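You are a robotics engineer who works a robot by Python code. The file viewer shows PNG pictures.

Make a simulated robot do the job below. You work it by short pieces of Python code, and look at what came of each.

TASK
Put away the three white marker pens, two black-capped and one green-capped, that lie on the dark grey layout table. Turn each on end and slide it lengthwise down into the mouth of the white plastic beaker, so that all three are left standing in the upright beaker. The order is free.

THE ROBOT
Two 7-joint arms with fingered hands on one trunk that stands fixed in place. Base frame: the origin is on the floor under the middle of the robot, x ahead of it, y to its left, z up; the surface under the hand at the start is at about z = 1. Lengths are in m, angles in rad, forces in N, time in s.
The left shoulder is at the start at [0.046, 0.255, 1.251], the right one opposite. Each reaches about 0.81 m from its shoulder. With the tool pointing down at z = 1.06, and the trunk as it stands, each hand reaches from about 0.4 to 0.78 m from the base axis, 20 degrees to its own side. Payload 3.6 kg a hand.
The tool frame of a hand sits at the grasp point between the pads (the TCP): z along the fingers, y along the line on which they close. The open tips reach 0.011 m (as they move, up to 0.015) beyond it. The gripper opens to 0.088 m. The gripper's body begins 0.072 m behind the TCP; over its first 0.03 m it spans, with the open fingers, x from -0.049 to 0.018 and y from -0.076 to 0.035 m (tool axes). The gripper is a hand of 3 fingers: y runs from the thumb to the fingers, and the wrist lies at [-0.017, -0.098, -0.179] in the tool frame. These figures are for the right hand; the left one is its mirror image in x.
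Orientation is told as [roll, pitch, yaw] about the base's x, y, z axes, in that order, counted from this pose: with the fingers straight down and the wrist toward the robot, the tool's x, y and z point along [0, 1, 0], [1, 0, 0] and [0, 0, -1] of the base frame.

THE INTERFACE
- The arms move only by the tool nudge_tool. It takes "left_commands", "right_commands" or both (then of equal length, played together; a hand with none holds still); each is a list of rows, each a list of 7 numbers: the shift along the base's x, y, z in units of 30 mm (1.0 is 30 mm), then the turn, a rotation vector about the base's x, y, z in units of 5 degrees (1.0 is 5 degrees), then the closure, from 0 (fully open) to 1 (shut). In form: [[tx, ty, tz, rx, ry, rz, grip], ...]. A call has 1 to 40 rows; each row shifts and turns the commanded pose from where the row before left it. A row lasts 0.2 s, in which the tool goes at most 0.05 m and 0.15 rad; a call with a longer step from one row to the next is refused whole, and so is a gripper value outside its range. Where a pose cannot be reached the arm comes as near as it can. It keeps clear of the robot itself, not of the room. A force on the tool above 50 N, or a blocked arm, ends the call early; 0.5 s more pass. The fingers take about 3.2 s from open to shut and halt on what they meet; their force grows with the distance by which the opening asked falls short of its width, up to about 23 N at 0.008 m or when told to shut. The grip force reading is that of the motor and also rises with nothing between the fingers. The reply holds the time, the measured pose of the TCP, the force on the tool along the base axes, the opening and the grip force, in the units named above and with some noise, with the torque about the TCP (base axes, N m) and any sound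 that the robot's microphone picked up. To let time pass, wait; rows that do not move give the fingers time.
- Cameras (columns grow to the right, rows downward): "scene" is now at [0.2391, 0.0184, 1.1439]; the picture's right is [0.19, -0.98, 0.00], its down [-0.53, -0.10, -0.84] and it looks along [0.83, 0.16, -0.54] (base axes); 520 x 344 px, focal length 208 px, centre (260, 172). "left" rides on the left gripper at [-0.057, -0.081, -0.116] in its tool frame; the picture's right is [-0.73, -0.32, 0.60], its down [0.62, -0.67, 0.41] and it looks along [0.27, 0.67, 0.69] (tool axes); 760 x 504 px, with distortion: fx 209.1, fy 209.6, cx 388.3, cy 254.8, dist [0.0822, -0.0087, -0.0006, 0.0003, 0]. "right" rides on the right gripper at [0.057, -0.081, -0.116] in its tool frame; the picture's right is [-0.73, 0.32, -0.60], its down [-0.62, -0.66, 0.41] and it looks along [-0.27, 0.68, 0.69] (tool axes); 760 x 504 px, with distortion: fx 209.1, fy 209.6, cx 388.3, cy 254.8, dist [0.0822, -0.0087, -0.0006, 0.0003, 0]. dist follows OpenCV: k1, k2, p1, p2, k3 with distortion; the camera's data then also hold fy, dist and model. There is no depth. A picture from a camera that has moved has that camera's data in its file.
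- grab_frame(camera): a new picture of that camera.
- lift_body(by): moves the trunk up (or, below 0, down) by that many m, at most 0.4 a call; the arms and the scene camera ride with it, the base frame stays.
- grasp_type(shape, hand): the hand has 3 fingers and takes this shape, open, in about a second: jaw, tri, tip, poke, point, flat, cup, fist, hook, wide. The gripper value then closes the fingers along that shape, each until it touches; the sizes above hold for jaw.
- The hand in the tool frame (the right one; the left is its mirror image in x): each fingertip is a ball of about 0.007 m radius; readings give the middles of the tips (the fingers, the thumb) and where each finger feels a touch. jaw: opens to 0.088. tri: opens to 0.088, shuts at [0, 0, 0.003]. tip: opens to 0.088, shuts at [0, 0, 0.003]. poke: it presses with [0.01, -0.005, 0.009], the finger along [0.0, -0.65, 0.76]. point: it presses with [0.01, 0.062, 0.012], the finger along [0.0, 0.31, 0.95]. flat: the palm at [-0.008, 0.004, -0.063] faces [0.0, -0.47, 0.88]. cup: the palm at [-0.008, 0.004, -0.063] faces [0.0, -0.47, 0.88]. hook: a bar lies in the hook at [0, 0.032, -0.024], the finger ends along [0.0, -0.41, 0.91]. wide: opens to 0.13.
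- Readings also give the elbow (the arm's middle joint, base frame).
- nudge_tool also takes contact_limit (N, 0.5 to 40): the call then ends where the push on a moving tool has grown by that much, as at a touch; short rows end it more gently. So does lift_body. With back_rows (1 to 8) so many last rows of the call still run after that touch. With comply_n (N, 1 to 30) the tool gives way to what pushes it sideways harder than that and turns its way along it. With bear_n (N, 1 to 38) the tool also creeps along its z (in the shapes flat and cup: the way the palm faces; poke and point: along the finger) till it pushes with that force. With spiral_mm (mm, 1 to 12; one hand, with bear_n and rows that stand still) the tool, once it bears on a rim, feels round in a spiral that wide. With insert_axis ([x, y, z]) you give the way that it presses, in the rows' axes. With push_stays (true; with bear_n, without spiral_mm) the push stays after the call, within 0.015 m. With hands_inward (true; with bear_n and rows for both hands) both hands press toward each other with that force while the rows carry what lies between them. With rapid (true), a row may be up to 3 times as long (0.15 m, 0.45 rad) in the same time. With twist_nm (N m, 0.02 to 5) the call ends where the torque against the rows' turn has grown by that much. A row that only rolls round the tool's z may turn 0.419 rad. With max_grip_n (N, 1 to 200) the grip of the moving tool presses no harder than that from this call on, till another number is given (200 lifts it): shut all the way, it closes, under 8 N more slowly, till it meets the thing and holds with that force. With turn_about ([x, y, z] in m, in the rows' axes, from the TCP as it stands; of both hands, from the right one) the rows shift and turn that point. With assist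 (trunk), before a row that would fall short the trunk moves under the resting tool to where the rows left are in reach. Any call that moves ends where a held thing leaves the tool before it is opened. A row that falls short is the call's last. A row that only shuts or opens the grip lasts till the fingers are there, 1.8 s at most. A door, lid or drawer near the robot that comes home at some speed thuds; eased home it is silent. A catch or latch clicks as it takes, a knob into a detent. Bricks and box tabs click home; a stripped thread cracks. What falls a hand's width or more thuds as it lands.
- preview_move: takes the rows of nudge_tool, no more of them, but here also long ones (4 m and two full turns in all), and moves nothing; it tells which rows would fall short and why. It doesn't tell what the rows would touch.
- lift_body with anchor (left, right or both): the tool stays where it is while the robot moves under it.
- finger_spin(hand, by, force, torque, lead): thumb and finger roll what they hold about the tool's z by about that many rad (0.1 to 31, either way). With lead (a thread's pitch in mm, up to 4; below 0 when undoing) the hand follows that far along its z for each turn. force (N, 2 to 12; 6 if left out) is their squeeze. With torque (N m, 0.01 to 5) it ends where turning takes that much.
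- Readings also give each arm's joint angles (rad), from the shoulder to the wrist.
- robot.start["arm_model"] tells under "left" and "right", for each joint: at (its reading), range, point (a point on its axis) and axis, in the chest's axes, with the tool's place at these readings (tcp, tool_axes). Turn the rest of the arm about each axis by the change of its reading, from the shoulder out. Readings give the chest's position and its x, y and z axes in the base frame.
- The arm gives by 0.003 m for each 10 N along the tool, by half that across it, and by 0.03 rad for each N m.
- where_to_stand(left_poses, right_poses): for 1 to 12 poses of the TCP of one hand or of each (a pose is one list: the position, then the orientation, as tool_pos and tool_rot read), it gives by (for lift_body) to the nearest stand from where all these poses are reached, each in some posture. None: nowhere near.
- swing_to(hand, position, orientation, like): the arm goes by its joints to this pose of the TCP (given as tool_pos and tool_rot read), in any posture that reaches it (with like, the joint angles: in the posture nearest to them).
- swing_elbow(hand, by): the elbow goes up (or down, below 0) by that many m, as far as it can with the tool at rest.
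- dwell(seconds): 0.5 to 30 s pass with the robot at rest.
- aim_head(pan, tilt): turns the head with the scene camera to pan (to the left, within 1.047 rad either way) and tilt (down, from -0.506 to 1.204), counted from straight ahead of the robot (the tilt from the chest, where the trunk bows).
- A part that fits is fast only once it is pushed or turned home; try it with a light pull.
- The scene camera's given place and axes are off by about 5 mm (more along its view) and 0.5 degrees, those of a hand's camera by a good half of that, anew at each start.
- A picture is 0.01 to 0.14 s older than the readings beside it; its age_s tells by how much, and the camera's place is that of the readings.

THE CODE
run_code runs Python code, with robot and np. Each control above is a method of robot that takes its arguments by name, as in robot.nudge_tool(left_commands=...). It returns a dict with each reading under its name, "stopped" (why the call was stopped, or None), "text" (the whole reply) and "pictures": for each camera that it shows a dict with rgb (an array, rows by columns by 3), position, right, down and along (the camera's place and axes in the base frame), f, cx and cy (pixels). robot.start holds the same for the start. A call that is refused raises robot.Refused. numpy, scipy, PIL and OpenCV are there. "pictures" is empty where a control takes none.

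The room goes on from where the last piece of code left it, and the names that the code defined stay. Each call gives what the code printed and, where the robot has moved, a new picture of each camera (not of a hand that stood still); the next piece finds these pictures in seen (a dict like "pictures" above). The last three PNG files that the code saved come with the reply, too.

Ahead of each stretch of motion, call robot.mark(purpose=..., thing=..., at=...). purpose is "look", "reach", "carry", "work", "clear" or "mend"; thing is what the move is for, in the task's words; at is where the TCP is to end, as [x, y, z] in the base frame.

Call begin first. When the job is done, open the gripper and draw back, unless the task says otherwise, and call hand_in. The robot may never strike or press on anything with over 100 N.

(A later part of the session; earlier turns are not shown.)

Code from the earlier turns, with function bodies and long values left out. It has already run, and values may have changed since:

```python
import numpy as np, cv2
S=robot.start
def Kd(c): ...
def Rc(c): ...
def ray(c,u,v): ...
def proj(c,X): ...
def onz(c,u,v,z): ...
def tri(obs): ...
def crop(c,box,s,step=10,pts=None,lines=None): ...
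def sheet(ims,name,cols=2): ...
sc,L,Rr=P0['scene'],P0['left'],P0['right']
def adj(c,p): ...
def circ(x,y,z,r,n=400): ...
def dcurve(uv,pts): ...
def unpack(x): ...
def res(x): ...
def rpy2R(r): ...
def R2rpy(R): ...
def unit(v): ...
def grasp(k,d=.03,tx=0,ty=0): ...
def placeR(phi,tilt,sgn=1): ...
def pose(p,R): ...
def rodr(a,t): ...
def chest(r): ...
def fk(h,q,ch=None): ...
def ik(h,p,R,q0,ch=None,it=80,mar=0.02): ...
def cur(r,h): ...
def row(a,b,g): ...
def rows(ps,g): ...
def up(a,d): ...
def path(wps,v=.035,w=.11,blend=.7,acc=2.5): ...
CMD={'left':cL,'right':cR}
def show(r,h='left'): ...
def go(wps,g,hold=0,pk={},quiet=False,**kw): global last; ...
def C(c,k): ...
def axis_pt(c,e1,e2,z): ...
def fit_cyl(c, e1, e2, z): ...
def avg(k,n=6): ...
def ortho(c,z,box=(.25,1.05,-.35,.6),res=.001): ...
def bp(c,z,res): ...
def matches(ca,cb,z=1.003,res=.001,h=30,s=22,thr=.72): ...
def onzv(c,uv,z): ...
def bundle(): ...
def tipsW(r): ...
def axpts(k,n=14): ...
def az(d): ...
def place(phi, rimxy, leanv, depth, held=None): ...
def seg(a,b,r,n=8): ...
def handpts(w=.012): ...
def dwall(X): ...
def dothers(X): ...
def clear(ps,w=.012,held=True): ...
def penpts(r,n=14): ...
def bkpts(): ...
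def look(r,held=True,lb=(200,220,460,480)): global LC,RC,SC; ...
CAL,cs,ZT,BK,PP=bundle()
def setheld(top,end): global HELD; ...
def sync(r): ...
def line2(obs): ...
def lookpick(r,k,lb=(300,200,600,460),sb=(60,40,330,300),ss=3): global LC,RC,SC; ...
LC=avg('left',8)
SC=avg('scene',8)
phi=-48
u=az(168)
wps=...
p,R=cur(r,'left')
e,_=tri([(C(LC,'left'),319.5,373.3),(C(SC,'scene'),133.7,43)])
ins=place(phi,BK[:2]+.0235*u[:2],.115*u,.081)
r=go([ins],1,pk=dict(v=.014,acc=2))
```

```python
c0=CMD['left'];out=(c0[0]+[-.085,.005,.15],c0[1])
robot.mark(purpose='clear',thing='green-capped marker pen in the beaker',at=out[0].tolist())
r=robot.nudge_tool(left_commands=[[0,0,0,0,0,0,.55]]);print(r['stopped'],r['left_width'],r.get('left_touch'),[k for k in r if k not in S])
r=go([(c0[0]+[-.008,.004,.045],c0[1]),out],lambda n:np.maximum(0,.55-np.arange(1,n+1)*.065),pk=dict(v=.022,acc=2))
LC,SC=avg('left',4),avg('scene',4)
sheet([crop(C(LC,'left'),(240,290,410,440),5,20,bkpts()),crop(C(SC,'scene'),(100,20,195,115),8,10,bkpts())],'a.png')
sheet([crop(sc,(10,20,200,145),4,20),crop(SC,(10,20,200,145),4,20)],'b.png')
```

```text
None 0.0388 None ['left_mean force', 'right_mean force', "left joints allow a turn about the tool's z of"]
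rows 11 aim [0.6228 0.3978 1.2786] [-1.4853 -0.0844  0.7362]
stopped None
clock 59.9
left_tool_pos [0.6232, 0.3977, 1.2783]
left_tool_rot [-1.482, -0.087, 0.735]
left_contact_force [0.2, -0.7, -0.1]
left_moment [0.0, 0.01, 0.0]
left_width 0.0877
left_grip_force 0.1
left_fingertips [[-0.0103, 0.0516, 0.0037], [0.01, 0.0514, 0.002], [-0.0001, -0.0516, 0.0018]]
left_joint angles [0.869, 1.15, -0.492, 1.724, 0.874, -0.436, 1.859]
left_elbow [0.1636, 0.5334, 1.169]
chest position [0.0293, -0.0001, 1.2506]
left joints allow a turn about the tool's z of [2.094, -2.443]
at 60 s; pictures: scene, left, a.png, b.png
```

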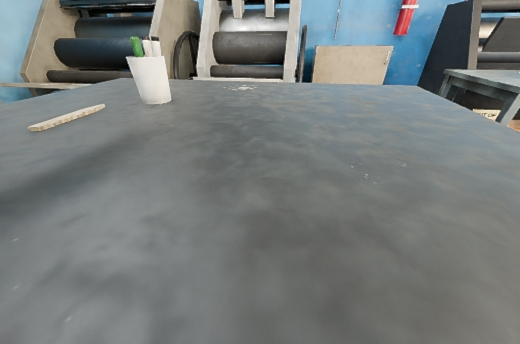

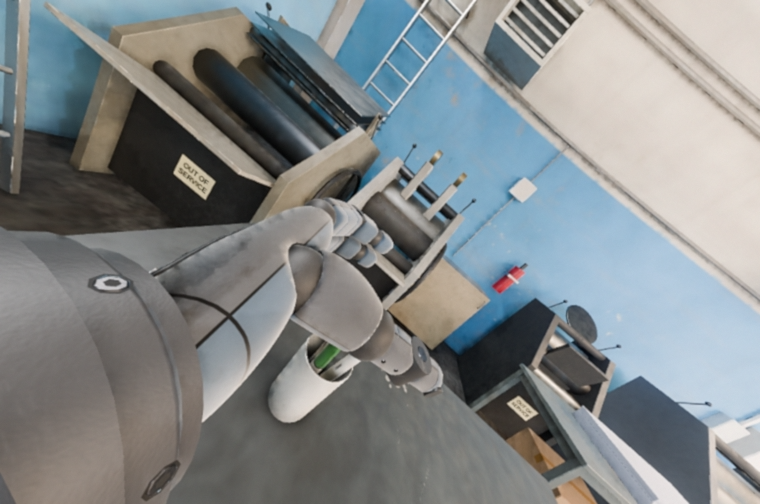

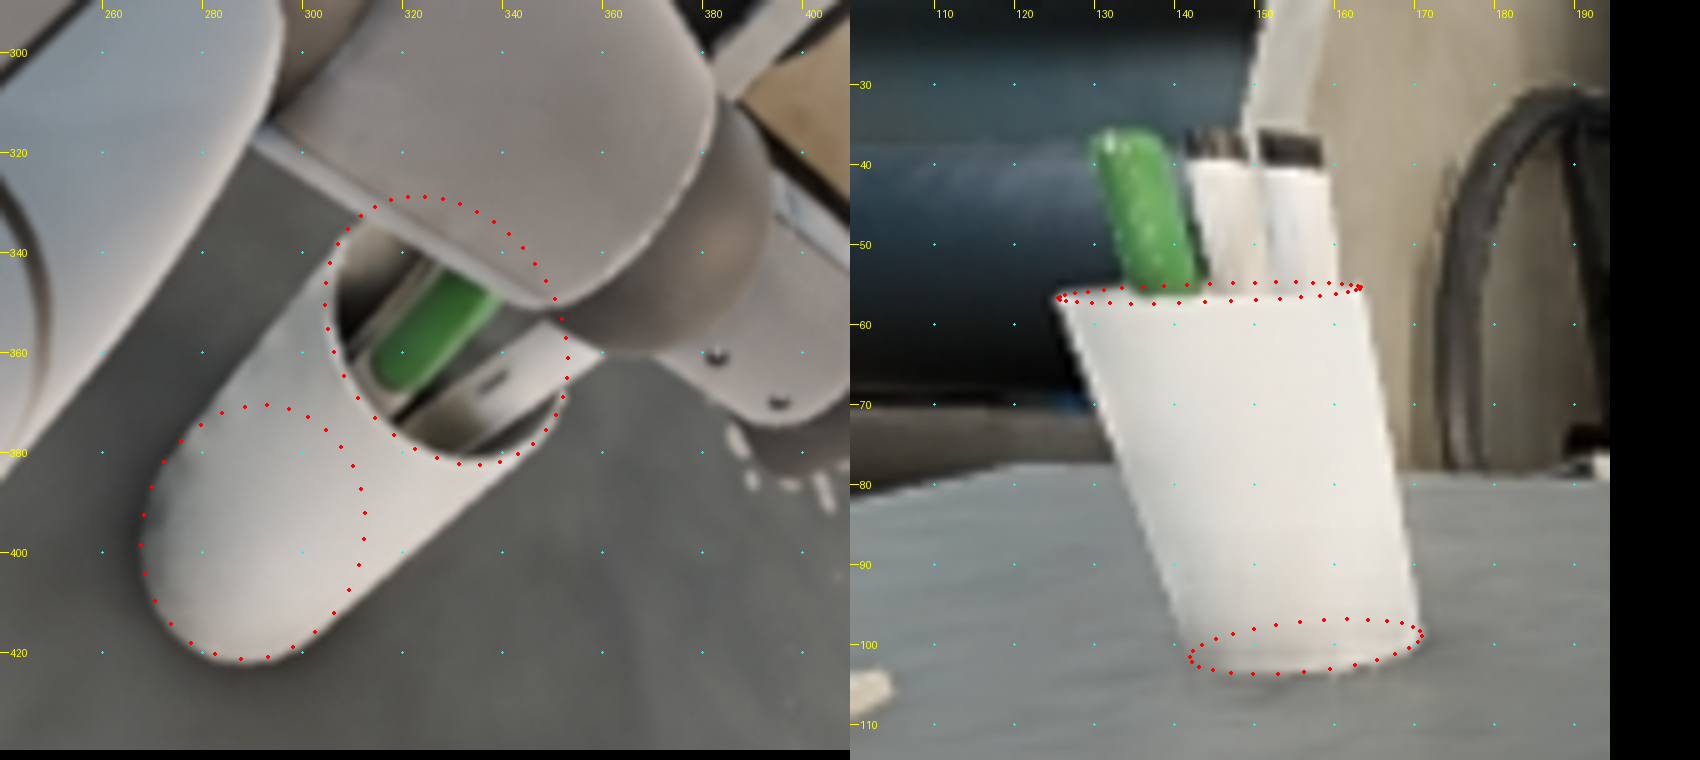

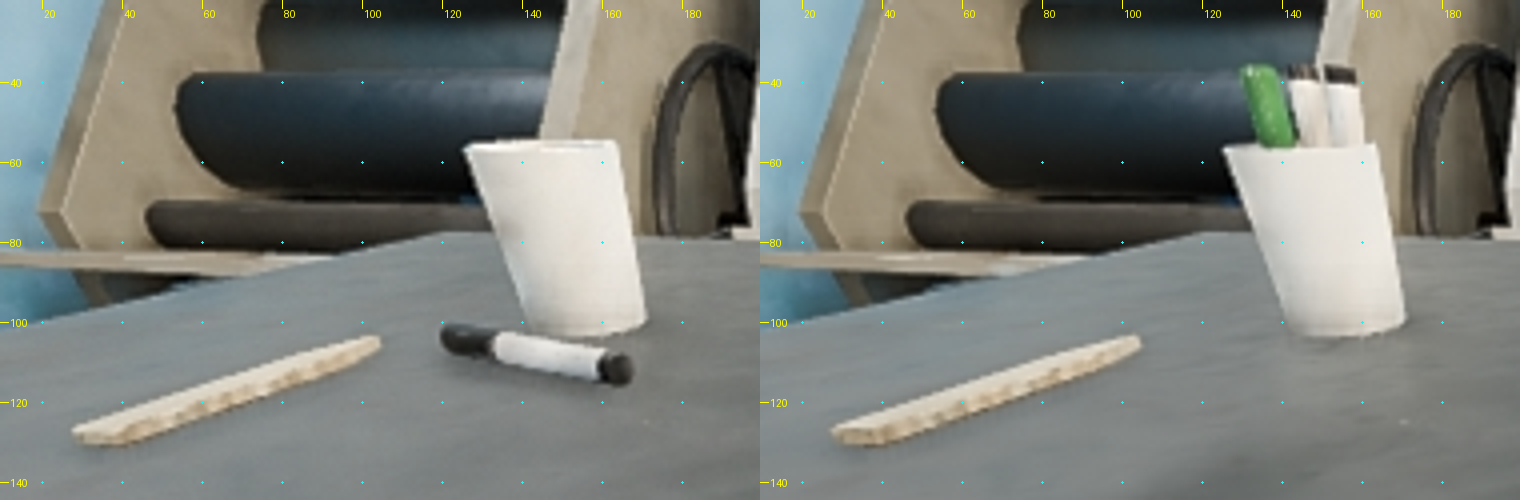

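Request:
hand_in()

```text
Handed in.
```

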